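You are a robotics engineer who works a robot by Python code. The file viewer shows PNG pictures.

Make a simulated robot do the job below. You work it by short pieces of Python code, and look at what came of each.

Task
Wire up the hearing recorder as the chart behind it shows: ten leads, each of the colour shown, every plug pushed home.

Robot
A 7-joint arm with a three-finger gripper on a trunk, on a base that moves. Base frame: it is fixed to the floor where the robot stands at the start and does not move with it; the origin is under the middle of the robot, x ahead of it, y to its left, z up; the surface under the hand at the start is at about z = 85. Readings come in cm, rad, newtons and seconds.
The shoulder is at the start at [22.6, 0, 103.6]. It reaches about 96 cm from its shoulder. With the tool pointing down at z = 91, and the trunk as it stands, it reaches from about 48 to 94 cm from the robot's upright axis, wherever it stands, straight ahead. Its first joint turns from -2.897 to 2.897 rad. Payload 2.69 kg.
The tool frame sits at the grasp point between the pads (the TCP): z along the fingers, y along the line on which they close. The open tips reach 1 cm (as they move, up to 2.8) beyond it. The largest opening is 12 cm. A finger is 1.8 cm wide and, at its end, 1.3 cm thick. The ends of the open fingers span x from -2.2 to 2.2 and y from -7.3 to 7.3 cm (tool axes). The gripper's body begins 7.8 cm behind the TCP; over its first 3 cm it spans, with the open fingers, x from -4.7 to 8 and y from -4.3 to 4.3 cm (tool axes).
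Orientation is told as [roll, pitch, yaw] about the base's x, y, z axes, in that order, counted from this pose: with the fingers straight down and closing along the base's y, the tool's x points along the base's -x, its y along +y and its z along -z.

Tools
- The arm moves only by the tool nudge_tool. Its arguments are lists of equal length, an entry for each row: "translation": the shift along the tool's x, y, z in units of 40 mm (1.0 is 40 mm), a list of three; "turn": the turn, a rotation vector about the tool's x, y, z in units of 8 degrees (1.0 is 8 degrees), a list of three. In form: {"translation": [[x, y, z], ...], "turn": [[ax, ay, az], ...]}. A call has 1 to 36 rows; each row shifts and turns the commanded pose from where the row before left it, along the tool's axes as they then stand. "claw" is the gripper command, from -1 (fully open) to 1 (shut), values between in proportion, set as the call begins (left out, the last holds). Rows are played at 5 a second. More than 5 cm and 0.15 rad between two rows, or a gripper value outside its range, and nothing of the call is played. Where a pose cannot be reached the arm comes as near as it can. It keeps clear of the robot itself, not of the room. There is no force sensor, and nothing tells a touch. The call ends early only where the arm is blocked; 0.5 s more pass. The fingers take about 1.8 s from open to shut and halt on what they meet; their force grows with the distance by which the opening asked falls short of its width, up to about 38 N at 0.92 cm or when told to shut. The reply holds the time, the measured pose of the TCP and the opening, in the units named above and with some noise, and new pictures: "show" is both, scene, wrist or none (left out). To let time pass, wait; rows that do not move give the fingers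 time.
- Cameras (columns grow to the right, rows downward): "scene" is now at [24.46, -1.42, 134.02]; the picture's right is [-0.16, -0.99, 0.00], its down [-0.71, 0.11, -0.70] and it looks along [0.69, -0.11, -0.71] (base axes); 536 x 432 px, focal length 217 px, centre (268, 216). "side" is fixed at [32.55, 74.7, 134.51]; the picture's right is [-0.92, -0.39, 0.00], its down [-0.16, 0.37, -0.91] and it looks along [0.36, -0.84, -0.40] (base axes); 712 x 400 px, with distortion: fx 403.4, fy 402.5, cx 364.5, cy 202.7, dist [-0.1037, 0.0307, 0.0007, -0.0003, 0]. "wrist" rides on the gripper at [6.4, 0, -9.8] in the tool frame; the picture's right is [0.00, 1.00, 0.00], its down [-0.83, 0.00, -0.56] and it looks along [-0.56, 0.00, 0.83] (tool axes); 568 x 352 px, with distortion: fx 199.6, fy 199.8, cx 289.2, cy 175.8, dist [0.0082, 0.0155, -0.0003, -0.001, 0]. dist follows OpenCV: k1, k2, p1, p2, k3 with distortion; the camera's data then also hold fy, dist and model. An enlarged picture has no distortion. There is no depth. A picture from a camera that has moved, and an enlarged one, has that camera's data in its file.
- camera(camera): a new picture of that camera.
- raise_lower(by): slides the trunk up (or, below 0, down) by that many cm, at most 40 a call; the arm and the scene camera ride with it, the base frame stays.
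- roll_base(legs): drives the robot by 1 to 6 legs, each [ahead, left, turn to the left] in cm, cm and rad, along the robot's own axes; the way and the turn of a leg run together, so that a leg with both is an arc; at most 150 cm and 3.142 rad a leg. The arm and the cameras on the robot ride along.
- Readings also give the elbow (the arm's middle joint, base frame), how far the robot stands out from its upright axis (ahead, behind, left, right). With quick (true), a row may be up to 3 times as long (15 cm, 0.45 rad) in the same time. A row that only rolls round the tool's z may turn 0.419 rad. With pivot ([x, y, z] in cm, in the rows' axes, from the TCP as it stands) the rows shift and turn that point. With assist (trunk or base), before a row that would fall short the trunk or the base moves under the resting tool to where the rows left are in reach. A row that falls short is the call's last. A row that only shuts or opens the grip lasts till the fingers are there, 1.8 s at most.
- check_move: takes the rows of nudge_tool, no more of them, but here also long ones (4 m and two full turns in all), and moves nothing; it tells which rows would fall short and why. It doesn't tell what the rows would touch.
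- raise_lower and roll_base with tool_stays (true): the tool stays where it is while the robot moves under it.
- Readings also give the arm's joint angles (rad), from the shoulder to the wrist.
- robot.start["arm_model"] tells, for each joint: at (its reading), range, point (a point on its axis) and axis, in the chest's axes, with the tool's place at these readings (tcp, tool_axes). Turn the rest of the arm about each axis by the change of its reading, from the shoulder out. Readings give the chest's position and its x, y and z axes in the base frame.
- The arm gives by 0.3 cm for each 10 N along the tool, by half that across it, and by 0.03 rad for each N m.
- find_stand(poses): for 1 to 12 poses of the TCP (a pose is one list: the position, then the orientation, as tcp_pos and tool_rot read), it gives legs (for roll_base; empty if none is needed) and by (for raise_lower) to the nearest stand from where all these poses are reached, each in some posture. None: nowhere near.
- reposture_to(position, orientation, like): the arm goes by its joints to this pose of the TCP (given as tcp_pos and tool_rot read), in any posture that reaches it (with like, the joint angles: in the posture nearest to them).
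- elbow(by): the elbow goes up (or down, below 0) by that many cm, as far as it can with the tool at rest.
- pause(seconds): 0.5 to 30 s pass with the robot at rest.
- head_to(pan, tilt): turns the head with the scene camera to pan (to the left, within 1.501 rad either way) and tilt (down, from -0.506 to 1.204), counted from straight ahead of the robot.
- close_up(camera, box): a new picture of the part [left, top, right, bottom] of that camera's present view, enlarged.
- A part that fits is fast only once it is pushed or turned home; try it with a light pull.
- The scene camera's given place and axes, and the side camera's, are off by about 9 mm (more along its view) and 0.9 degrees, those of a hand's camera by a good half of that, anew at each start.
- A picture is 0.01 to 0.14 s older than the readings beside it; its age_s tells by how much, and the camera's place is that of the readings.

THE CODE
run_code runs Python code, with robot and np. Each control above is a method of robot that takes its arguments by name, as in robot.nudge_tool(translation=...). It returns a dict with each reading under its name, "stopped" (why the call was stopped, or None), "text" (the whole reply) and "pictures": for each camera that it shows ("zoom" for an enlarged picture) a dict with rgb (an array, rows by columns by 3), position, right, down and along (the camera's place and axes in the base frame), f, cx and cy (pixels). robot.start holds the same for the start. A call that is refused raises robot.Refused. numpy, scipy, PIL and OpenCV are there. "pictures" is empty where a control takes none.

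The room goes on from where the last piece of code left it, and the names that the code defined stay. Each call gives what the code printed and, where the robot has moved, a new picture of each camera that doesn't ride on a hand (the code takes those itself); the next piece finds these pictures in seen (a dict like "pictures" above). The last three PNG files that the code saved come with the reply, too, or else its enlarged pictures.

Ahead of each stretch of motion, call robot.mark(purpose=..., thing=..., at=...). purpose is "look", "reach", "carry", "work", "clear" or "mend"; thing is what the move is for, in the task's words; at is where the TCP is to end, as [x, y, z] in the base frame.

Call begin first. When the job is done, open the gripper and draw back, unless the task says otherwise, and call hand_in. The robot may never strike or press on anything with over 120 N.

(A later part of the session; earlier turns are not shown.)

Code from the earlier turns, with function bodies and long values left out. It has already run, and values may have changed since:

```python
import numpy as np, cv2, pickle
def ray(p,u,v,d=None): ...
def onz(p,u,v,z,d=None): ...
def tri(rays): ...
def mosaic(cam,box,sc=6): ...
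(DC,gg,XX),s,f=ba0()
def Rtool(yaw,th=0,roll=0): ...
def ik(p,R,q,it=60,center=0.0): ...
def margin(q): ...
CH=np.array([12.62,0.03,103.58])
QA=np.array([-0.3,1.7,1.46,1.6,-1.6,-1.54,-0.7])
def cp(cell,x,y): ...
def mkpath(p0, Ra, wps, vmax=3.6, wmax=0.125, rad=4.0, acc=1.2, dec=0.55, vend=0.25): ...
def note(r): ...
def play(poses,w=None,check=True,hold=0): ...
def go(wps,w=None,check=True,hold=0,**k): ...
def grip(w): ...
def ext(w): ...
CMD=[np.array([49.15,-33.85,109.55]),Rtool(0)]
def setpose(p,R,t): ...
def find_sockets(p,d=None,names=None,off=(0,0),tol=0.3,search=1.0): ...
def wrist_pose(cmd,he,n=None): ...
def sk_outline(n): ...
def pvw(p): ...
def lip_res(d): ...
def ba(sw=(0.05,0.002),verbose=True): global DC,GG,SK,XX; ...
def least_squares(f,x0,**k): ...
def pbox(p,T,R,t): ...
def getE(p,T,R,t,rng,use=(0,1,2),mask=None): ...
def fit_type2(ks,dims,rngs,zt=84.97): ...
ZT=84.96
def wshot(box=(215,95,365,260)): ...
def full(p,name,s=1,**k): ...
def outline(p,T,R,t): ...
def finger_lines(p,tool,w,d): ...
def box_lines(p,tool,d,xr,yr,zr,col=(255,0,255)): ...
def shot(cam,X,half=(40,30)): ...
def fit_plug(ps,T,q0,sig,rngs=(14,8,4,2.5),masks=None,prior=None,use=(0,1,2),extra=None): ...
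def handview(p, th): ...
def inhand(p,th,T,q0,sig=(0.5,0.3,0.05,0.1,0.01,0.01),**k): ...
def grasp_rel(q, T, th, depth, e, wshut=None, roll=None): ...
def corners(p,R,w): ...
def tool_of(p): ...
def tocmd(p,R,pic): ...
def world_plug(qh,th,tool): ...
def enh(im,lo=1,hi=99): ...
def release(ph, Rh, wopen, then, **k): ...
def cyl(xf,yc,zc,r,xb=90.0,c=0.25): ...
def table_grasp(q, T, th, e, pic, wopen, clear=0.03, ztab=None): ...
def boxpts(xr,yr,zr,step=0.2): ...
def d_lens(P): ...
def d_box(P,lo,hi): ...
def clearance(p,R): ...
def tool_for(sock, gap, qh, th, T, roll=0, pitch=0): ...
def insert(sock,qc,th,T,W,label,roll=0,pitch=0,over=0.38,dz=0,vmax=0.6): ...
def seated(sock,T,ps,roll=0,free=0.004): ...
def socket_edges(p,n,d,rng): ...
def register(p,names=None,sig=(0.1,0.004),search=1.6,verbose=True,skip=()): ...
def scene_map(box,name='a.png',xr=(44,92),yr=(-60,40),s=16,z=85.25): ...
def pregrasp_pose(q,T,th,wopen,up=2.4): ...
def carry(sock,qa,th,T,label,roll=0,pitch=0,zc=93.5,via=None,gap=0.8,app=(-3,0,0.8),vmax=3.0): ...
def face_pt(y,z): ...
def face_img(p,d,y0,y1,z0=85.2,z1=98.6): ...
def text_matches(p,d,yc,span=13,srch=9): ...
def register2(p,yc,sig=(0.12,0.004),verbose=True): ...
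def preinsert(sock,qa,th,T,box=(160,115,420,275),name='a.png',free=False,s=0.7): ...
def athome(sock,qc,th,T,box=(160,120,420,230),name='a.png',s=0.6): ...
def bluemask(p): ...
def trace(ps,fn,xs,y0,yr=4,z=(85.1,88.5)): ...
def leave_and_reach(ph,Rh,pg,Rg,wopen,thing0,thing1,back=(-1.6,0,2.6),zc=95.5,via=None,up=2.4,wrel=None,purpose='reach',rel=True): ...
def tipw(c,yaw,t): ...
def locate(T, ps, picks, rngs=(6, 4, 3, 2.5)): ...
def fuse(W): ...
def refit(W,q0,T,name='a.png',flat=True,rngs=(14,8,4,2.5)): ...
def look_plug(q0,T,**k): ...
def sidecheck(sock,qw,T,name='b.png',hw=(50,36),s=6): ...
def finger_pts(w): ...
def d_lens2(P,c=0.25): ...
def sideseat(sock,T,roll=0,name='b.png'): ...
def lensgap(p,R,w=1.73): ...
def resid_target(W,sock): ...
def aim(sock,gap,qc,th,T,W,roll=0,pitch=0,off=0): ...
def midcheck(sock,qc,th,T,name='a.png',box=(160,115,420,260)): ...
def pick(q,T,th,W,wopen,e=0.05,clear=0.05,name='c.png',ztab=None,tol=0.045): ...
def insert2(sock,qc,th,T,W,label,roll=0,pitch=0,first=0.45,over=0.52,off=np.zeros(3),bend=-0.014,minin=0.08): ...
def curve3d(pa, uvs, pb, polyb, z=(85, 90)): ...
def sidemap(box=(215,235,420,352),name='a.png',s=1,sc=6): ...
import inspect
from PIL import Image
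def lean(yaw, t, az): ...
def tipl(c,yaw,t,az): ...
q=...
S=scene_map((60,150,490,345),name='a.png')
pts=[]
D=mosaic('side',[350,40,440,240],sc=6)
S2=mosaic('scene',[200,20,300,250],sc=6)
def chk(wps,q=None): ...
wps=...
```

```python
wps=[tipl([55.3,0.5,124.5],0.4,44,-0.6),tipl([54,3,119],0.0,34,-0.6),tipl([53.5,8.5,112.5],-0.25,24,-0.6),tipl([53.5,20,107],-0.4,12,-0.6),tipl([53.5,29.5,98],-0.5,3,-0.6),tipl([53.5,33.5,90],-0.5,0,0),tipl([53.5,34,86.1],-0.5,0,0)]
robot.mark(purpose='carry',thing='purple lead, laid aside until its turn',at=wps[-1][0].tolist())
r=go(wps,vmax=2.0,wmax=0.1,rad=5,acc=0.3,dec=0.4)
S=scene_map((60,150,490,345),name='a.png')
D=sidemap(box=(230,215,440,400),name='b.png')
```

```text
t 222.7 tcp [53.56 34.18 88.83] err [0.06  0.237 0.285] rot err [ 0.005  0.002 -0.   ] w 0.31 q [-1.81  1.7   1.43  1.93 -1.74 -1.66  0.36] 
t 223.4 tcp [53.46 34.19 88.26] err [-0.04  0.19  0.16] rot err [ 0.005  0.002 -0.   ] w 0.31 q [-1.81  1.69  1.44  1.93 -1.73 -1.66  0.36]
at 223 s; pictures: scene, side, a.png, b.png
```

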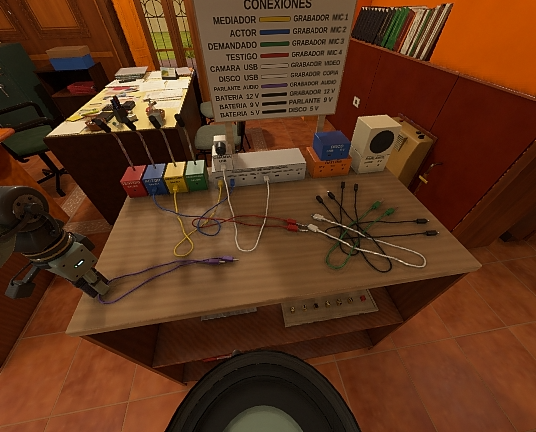

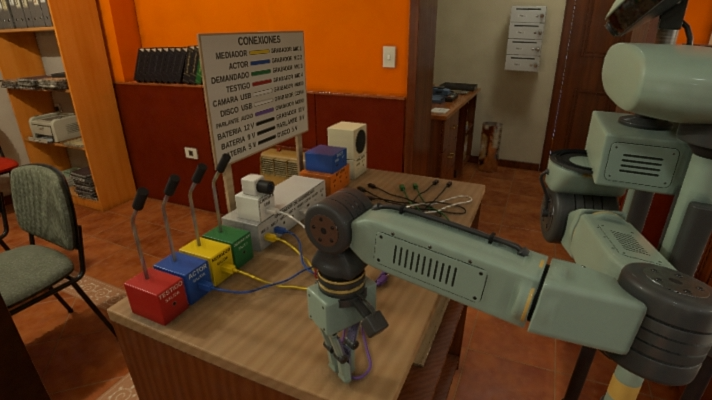

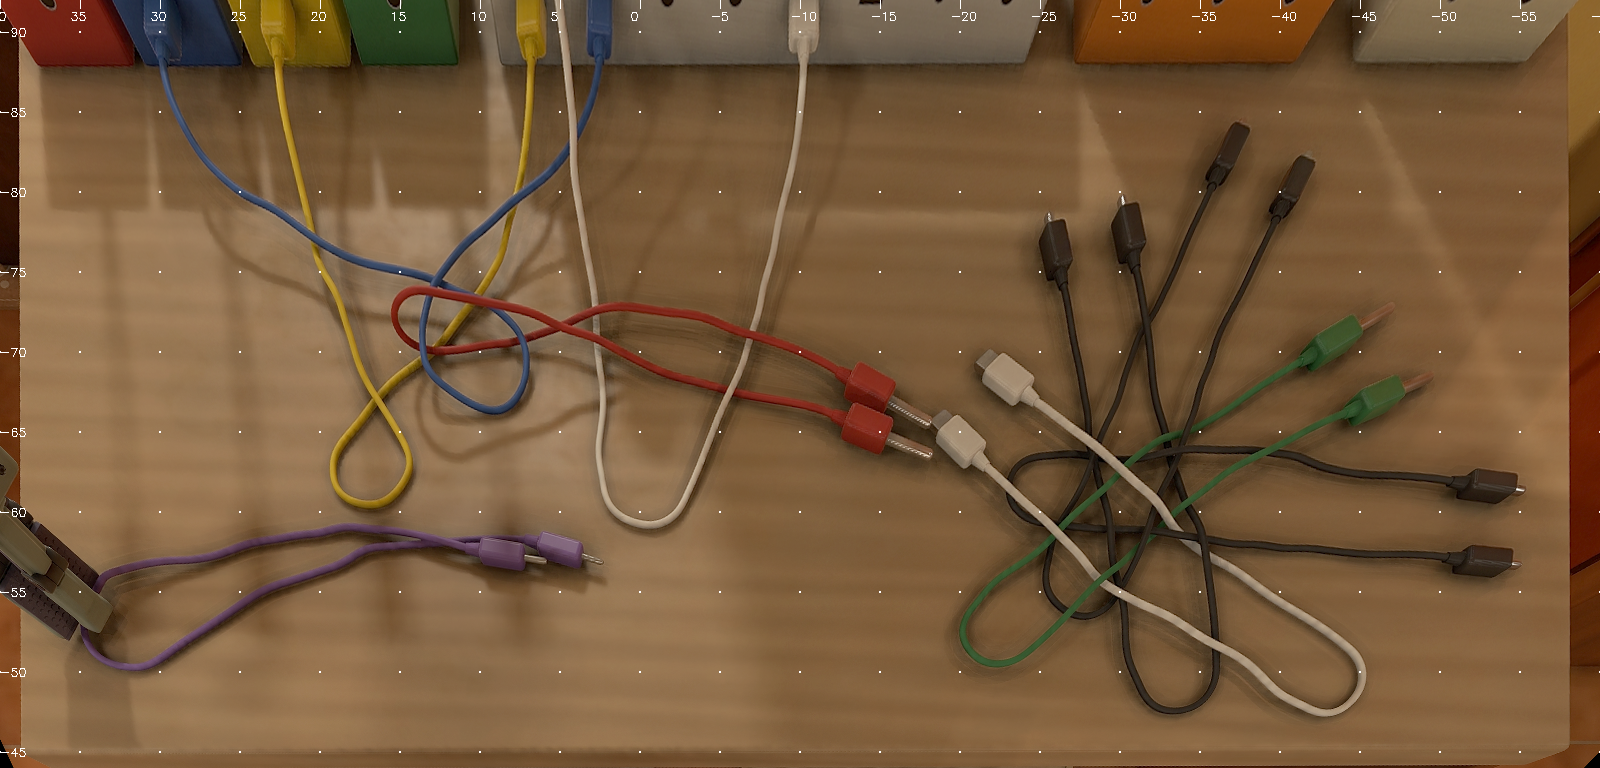

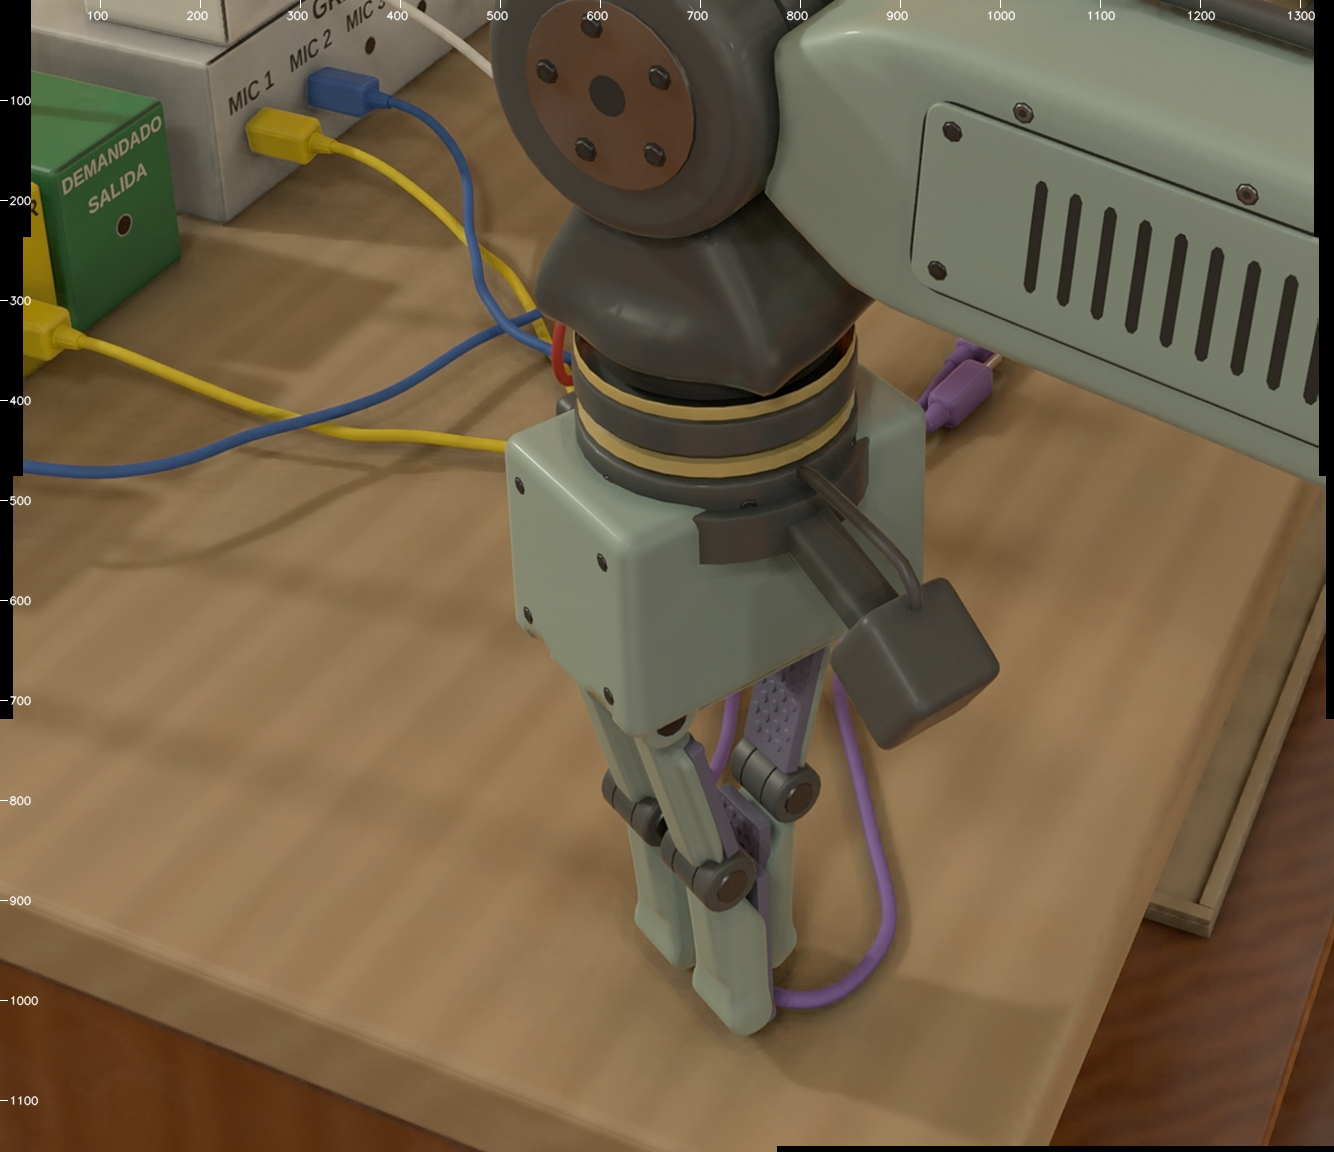

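```python
wps=[tipl([53,34.5,86.2],0.75,0,0)]
r=go(wps,wmax=0.125)
S=scene_map((60,190,330,345),name='a.png',xr=(44,80),yr=(-22,40),s=22)
```

```text
t 226.7 tcp [53.02 34.54 88.49] err [0.02 0.04 0.29] rot err [ 0.002  0.002 -0.   ] w 0.31 q [-1.83  1.78  1.49  1.92 -1.79 -1.58 -0.85] 
no sockets []
at 227 s; pictures: scene, side, a.png
```

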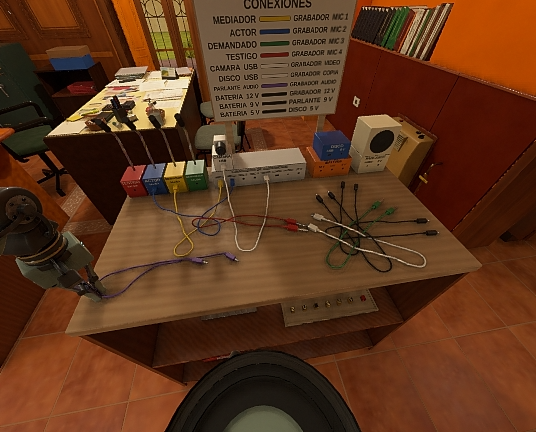

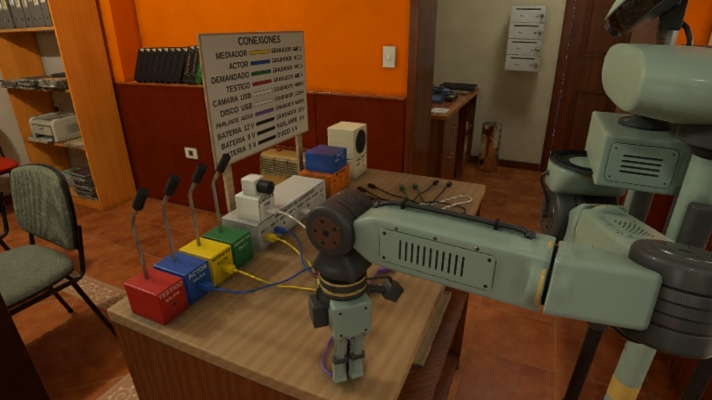

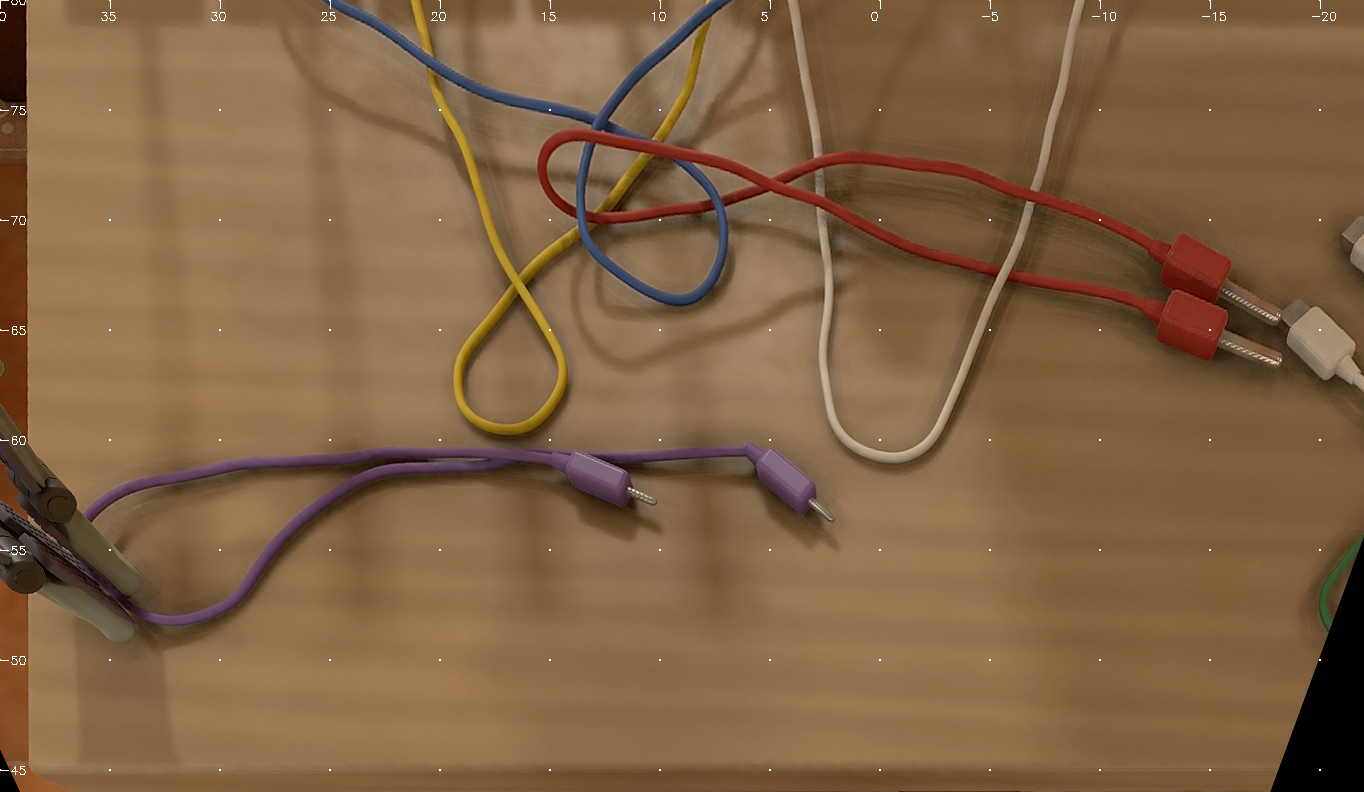

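```python
pg=np.array([68.0,-1.7,ZT+2.695-0.09]); Rg=Rtool(-1.92,0)
r=leave_and_reach(CMD[0].copy(),CMD[1].copy(),pg,Rg,1.6,'purple lead','red lead, to draw it from under the white one',back=(0.3,-0.5,3.2),zc=95.5,up=3.0,rel=False)
W=wshot((215,70,365,235)); fuse(W); full(W,'a.png',s=1,grid=100,g=0.7)
D=shot('side',pg-[0,0,2],half=(55,35)); full(D,'b.png',s=1.5,grid=100)
```

```text
t 228.6 tcp [53.43 33.61 92.02] err [0.102 0.266 0.197] rot err [0.002 0.002 0.002] w 1.59 q [-1.82  1.82  1.42  1.92 -1.85 -1.63 -0.87] 
t 234.3 tcp [68.15 -1.75 90.63] err [ 0.15  -0.05   0.065] rot err [0.004 0.005 0.002] w 1.59 q [-0.94  1.74  1.41  1.92 -1.79 -1.67  0.92] 
tool by camera - cmd [ 0.158 -0.035  0.099] [3.012 5.397 5.035]
at 234 s; pictures: scene, side, a.png, b.png
```

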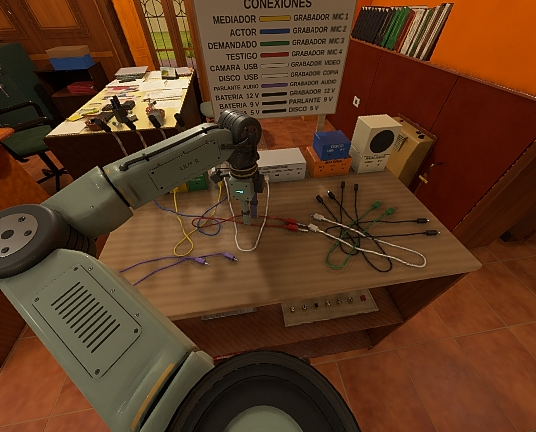

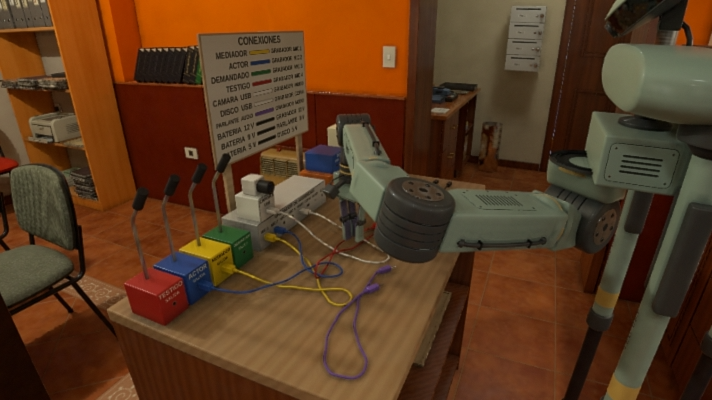

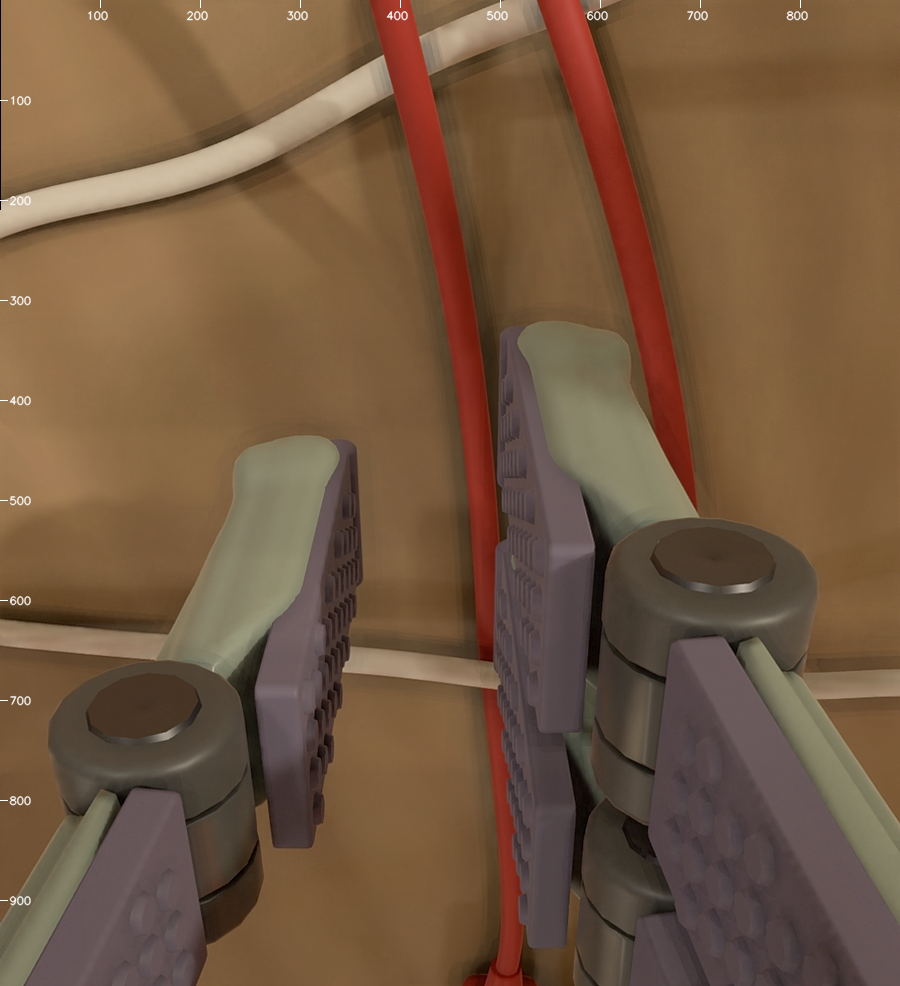

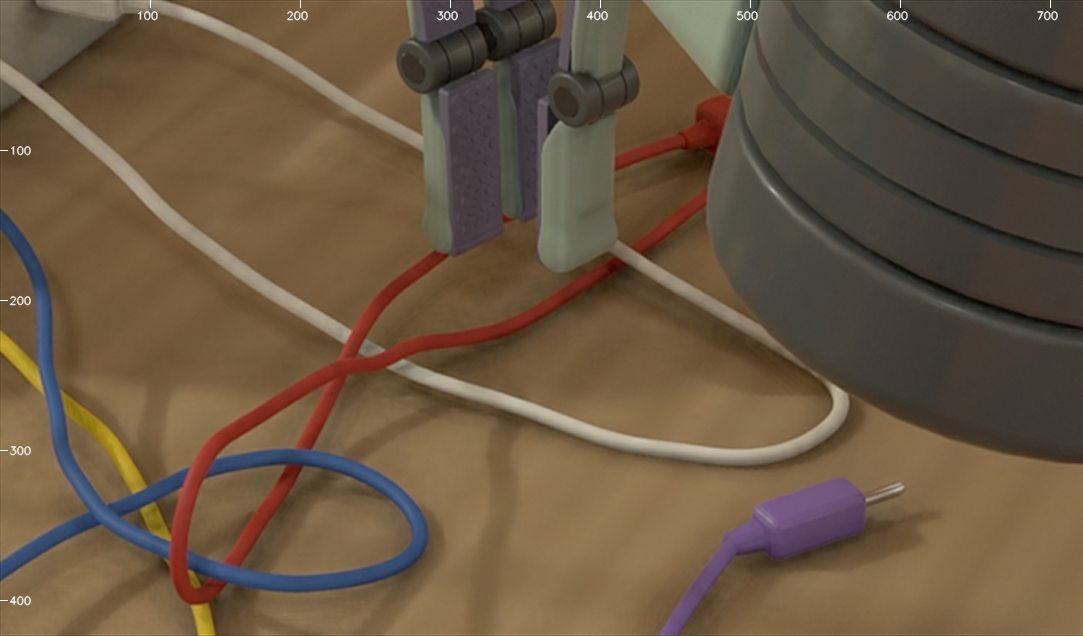

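```python
for uv in ((405,60),(428,160),(455,290),(478,430),(486,560),(490,660),(505,850)):
    print(uv,onz(W,*uv,85.2,W['d']),onz(W,*uv,85.6,W['d']))
for uv in ((560,20),(612,160),(650,300),(680,450)):
    print('R1',uv,onz(W,*uv,85.4,W['d']))
for uv in ((250,243),(300,230),(330,224),(375,198),(420,172)):
    print('side',uv,onz(D,*uv,85.2,D['d']))
```

```text
(405, 60) [69.346  2.499 85.2  ] [69.38   2.548 85.6  ]
(428, 160) [69.206  1.384 85.2  ] [69.243  1.463 85.6  ]
(455, 290) [68.969 -0.208 85.2  ] [69.013 -0.087 85.6  ]
(478, 430) [68.601 -2.127 85.2  ] [68.655 -1.955 85.6  ]
(486, 560) [68.028 -4.098 85.2  ] [68.097 -3.874 85.6  ]
(490, 660) [67.499 -5.802 85.2  ] [67.581 -5.532 85.6  ]
(505, 850) [66.427 -9.677 85.2  ] [66.538 -9.305 85.6  ]
R1 (560, 20) [71.132  2.303 85.4  ]
R1 (612, 160) [71.267  0.669 85.4  ]
R1 (650, 300) [71.254 -1.118 85.4  ]
R1 (680, 450) [71.102 -3.263 85.4  ]
side (250, 243) [71.202  1.803 85.2  ]
side (300, 230) [69.843  0.116 85.2  ]
side (330, 224) [68.954 -0.785 85.2  ]
side (375, 198) [68.169 -3.392 85.2  ]
side (420, 172) [67.351 -6.105 85.2  ]
at 234 s; pictures: none, as the robot has not moved
```

```python
pg=np.array([68.36,-2.27,ZT+2.695-0.11]); Rg=Rtool(-1.81,0)
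play(mkpath(CMD[0],CMD[1],[(pg+[0,0,1.4],Rg),(pg,Rg)],vmax=0.8,rad=0.5,dec=0.3,vend=0.15),w=1.15)
W=wshot((235,100,345,200)); full(W,'a.png',s=1,grid=0,g=0.7)
r=grip(0.0)
W=wshot((235,100,345,200)); full(W,'b.png',s=1,grid=0,g=0.7)
```

```text
t 235.7 tcp [68.58 -2.25 87.69] err [0.22  0.02  0.145] rot err [ 0.003  0.002 -0.004] w 1.18 q [-0.93  1.72  1.47  1.93 -1.75 -1.62  0.8 ] 
tool by camera - cmd [0.233 0.091 0.233] [1.177 3.304 1.807]
t 236.7 tcp [68.59 -2.26 87.66] err [0.23  0.01  0.115] rot err [0.004 0.003 0.005] w 0.31 q [-0.93  1.72  1.47  1.93 -1.75 -1.62  0.79] 
tool by camera - cmd [ 0.204 -0.001  0.124] [1.151 4.022 9.659]
at 237 s; pictures: scene, side, a.png, b.png
```

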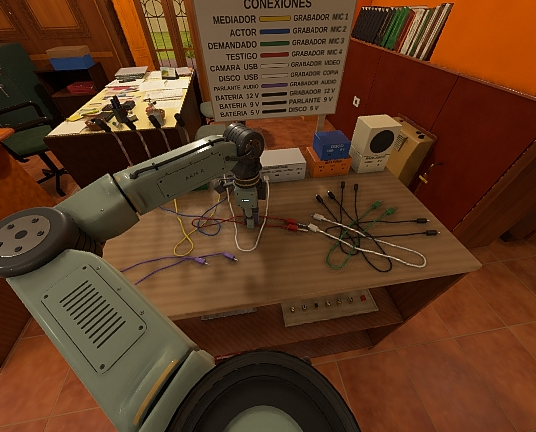

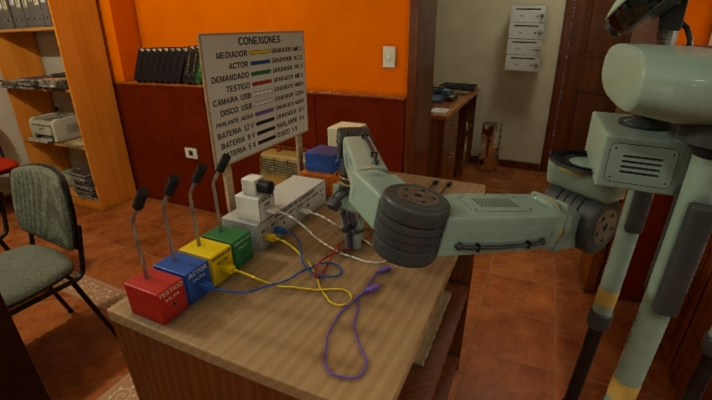

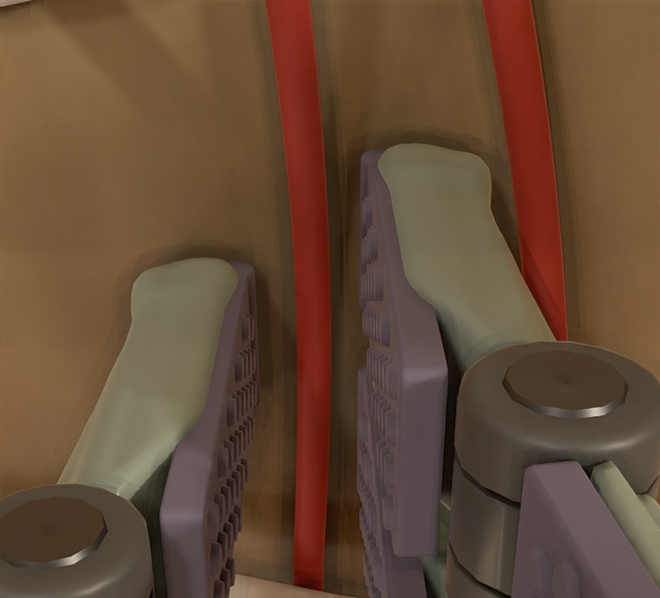

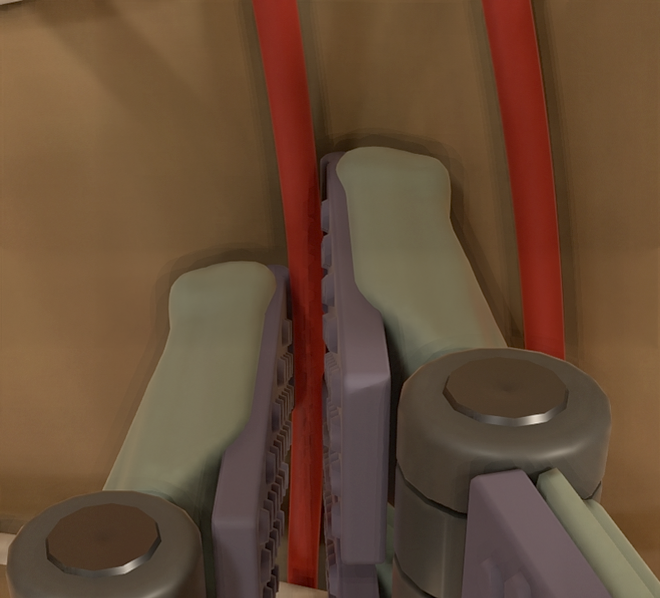

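```python
wps=[tipl([68.6,1.5,90],-1.8,6,1.4),tipl([68.8,6,96],-1.75,18,1.4),tipl([69,10.5,102.5],-1.6,22,1.3)]
chk(wps)
robot.mark(purpose='work',thing='draw the red plug from under the white lead',at=wps[-1][0].tolist())
r=go(wps,vmax=1.4,rad=4,acc=0.4,dec=0.4)
D=sidemap(box=(260,170,430,320),name='b.png')
S=mosaic('scene',[150,150,330,270]); S['d']=DC['S'].copy(); full(S,'a.png',s=1,grid=100)
```

```text
[68.6  1.3 92. ] [-0.97  1.85  1.45  1.92 -1.8  -1.66  0.84] 0.0 0.32
[68.7  5.4 97.9] [-0.98  1.98  1.41  1.89 -1.78 -1.8   0.84] 0.0 0.19
[ 68.8   9.8 104.4] [-1.07  2.05  1.31  1.84 -1.76 -1.87  0.81] 0.0 0.12
t 240.7 tcp [ 69.01   9.82 104.37] err [0.21  0.042 0.016] rot err [-0.003  0.003  0.001] w 0.31 q [-1.06  2.03  1.3   1.83 -1.75 -1.89  0.82]
at 242 s; pictures: scene, side, b.png, a.png
```

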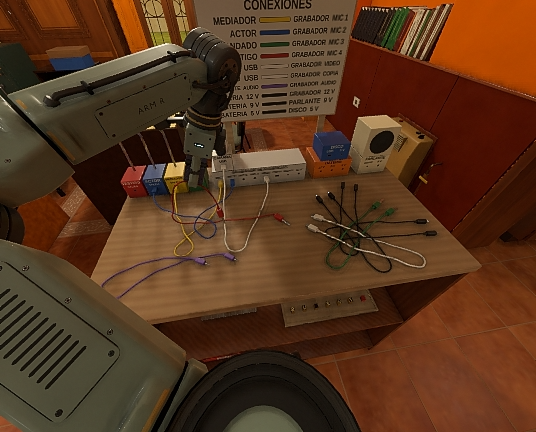

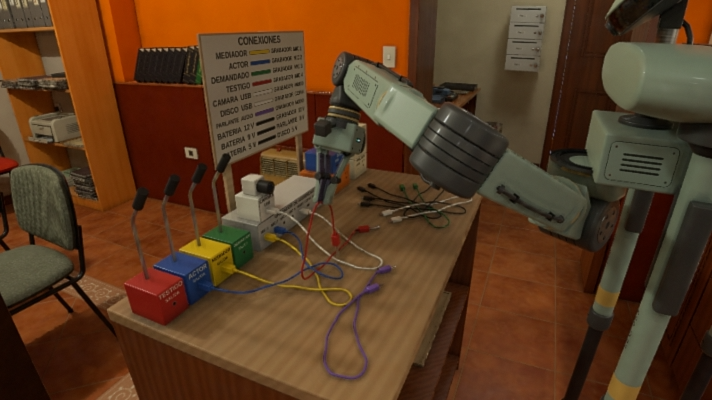

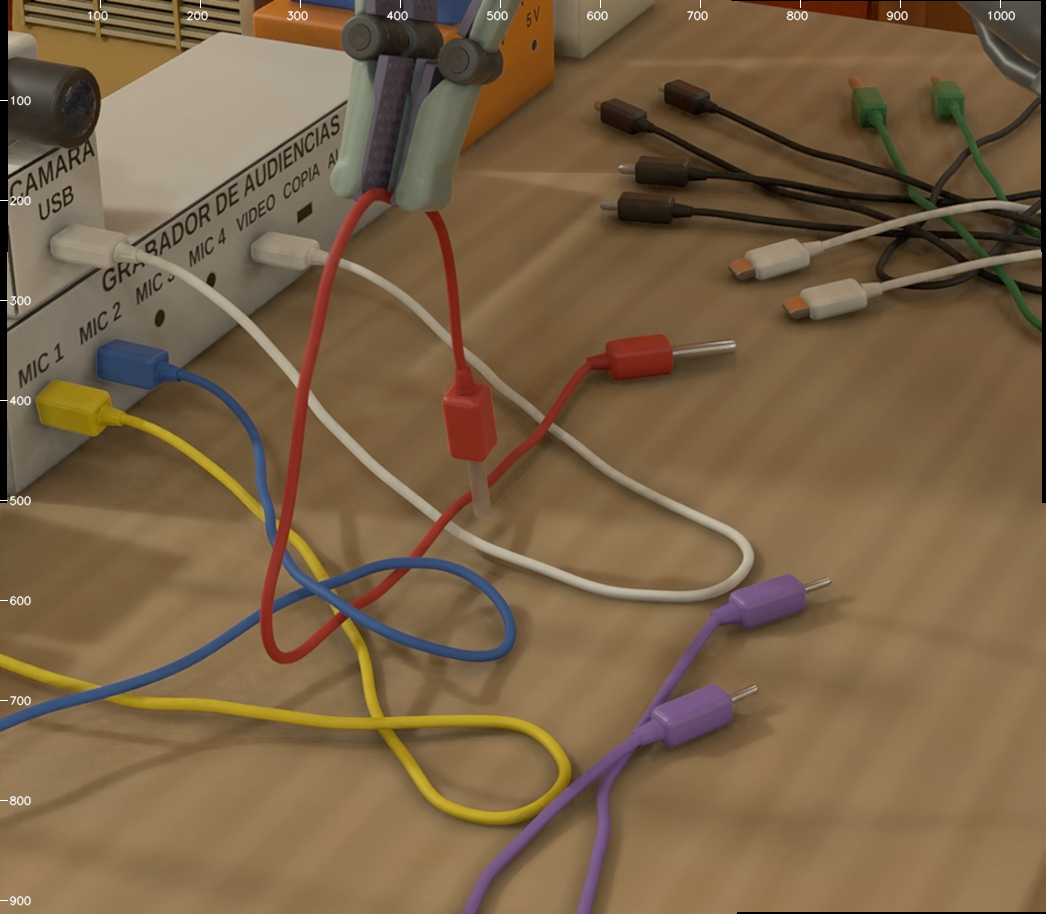

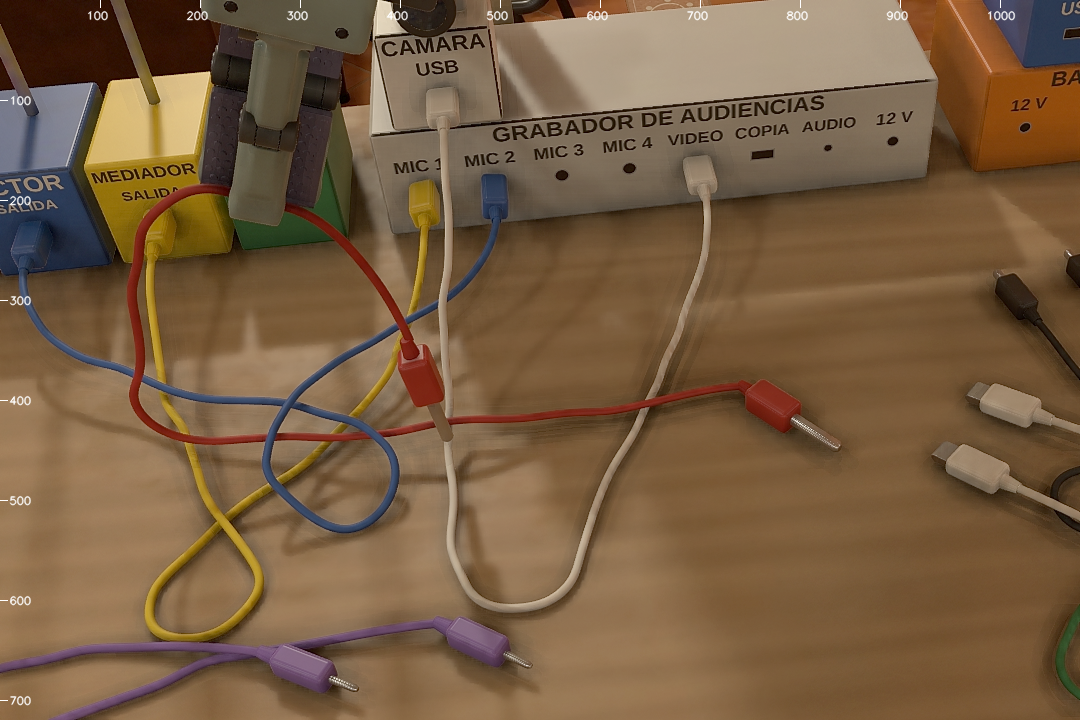

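```python
wps=[tipl([70.5,21,101.5],-0.6,8,1.3),tipl([71.8,29.5,99],0.4,0,0),tipl([69.8,28.3,93],0.5,0,0),tipl([66.5,26,87.8],0.5,0,0),tipl([64.8,25,86.2],0.5,0,0)]
chk(wps)
robot.mark(purpose='carry',thing='red lead end, laid before TESTIGO',at=wps[-1][0].tolist())
r=go(wps,vmax=2.0,wmax=0.115,rad=3,acc=0.4,dec=0.4)
S=scene_map((60,150,340,345),name='a.png',xr=(44,92),yr=(-22,40),s=20)
D=sidemap(box=(160,240,370,400),name='b.png')
```

```text
[ 70.4  20.7 103.5] [-1.24  1.96  1.34  1.6  -1.84 -1.8   0.18] 0.0 0.2
[ 71.8  29.5 101. ] [-1.25  1.92  1.44  1.33 -1.88 -1.78 -0.54] 0.0 0.23
[69.8 28.3 95. ] [-1.33  1.84  1.47  1.52 -1.84 -1.68 -0.72] 0.0 0.32
[66.5 26.  89.8] [-1.42  1.78  1.5   1.74 -1.79 -1.61 -0.83] 0.0 0.39
[64.8 25.  88.2] [-1.46  1.76  1.51  1.82 -1.77 -1.58 -0.87] 0.0 0.4
t 248.1 tcp [64.95 25.16 88.36] err [0.15 0.16 0.16] rot err [-0.003  0.003  0.   ] w 0.29 q [-1.46  1.82  1.55  1.81 -1.82 -1.53 -0.85]
at 248 s; pictures: scene, side, a.png, b.png
```

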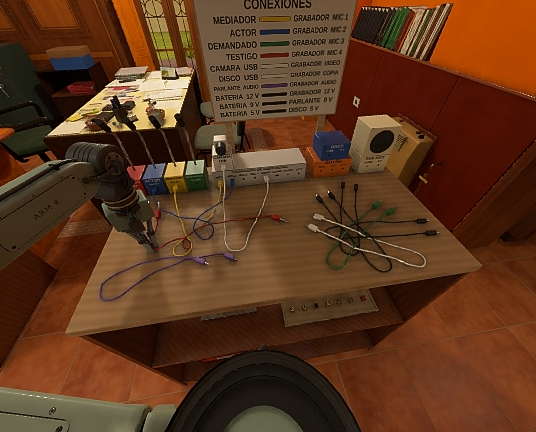

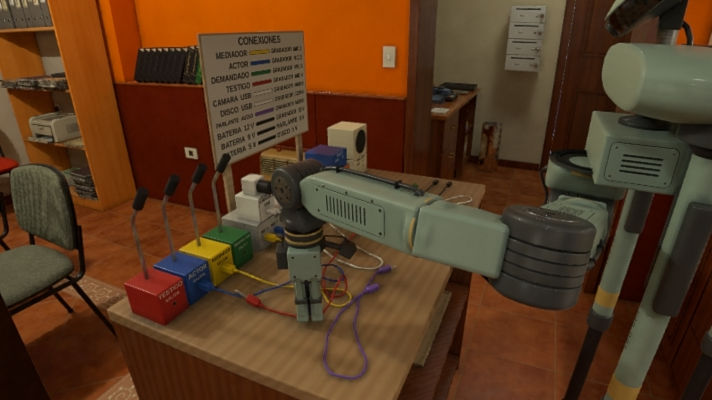

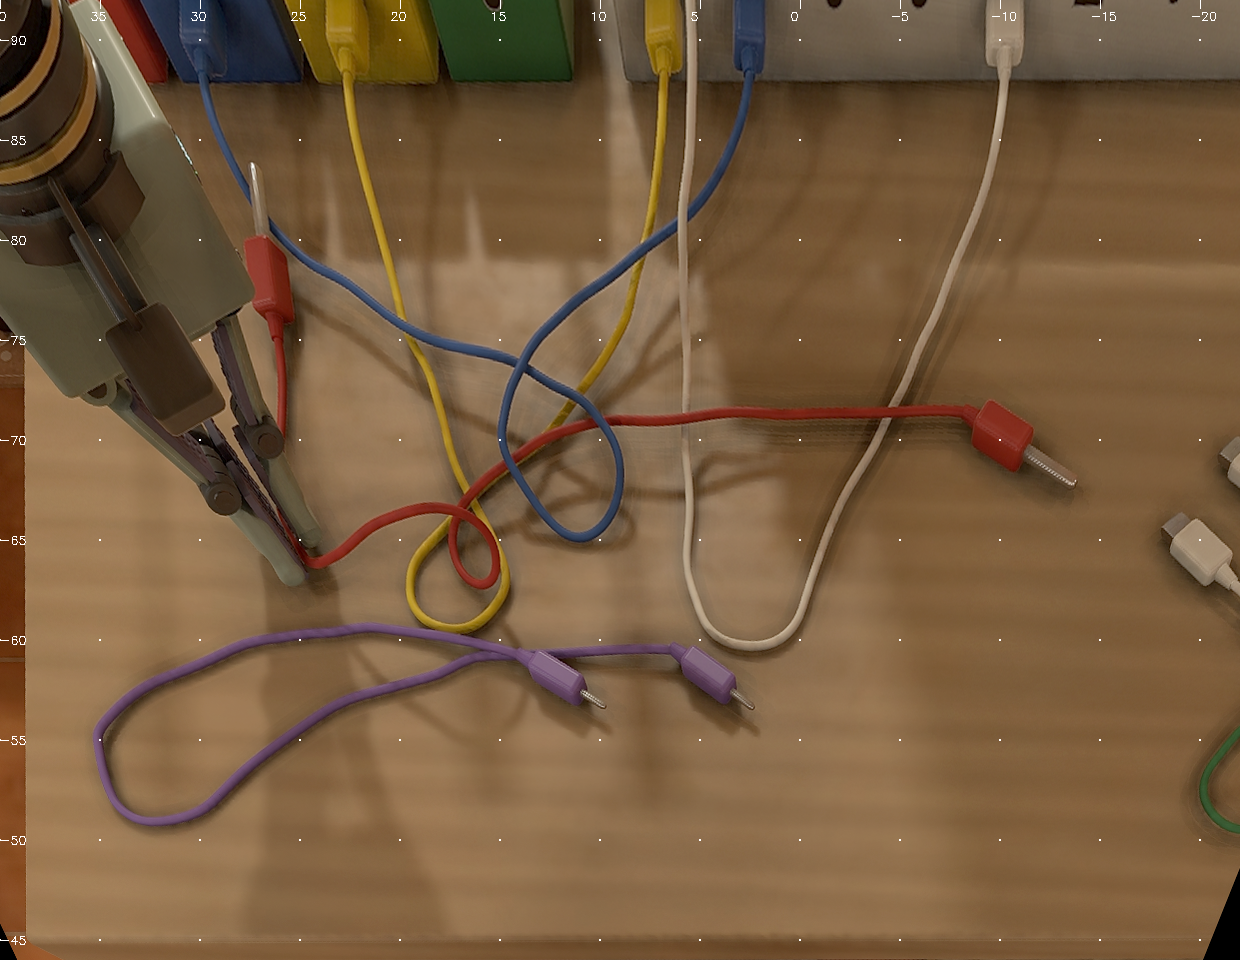

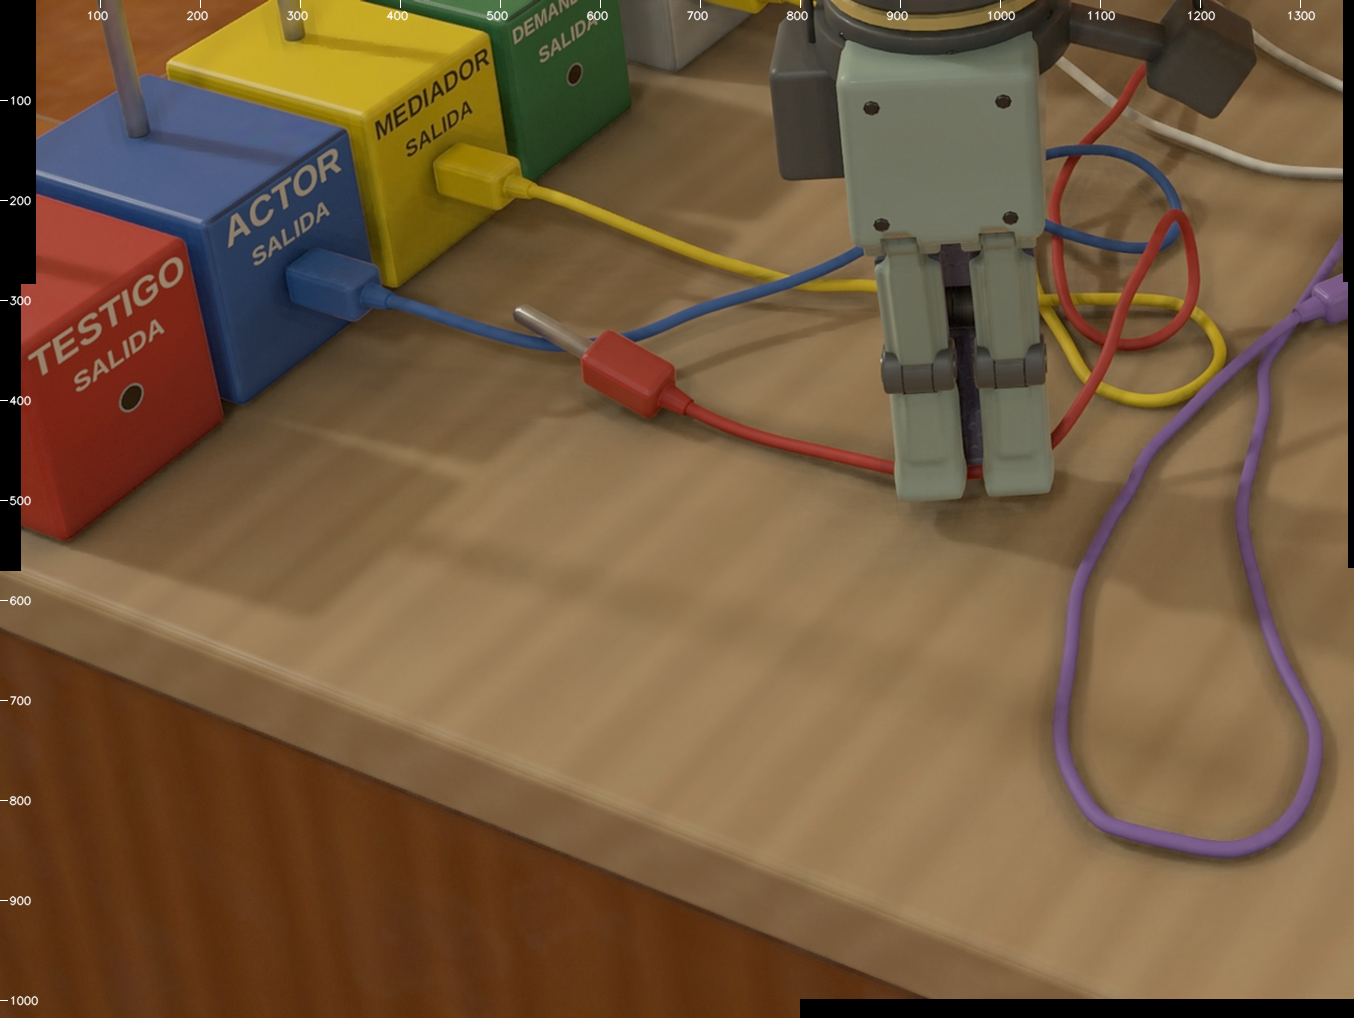

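```python
wps=[tipl([62.7,29.0,86.35],0.3,0,0)]
r=go(wps,vmax=1.3,acc=0.4,dec=0.4)
S=scene_map((60,150,340,345),name='a.png',xr=(44,92),yr=(-22,40),s=20)
D=sidemap(box=(160,240,370,400),name='b.png')
```

```text
t 249.6 tcp [62.79 29.16 88.56] err [0.09 0.16 0.21] rot err [0.003 0.002 0.002] w 0.29 q [-1.54  1.79  1.54  1.8  -1.79 -1.55 -0.56]
at 250 s; pictures: scene, side, a.png, b.png
```

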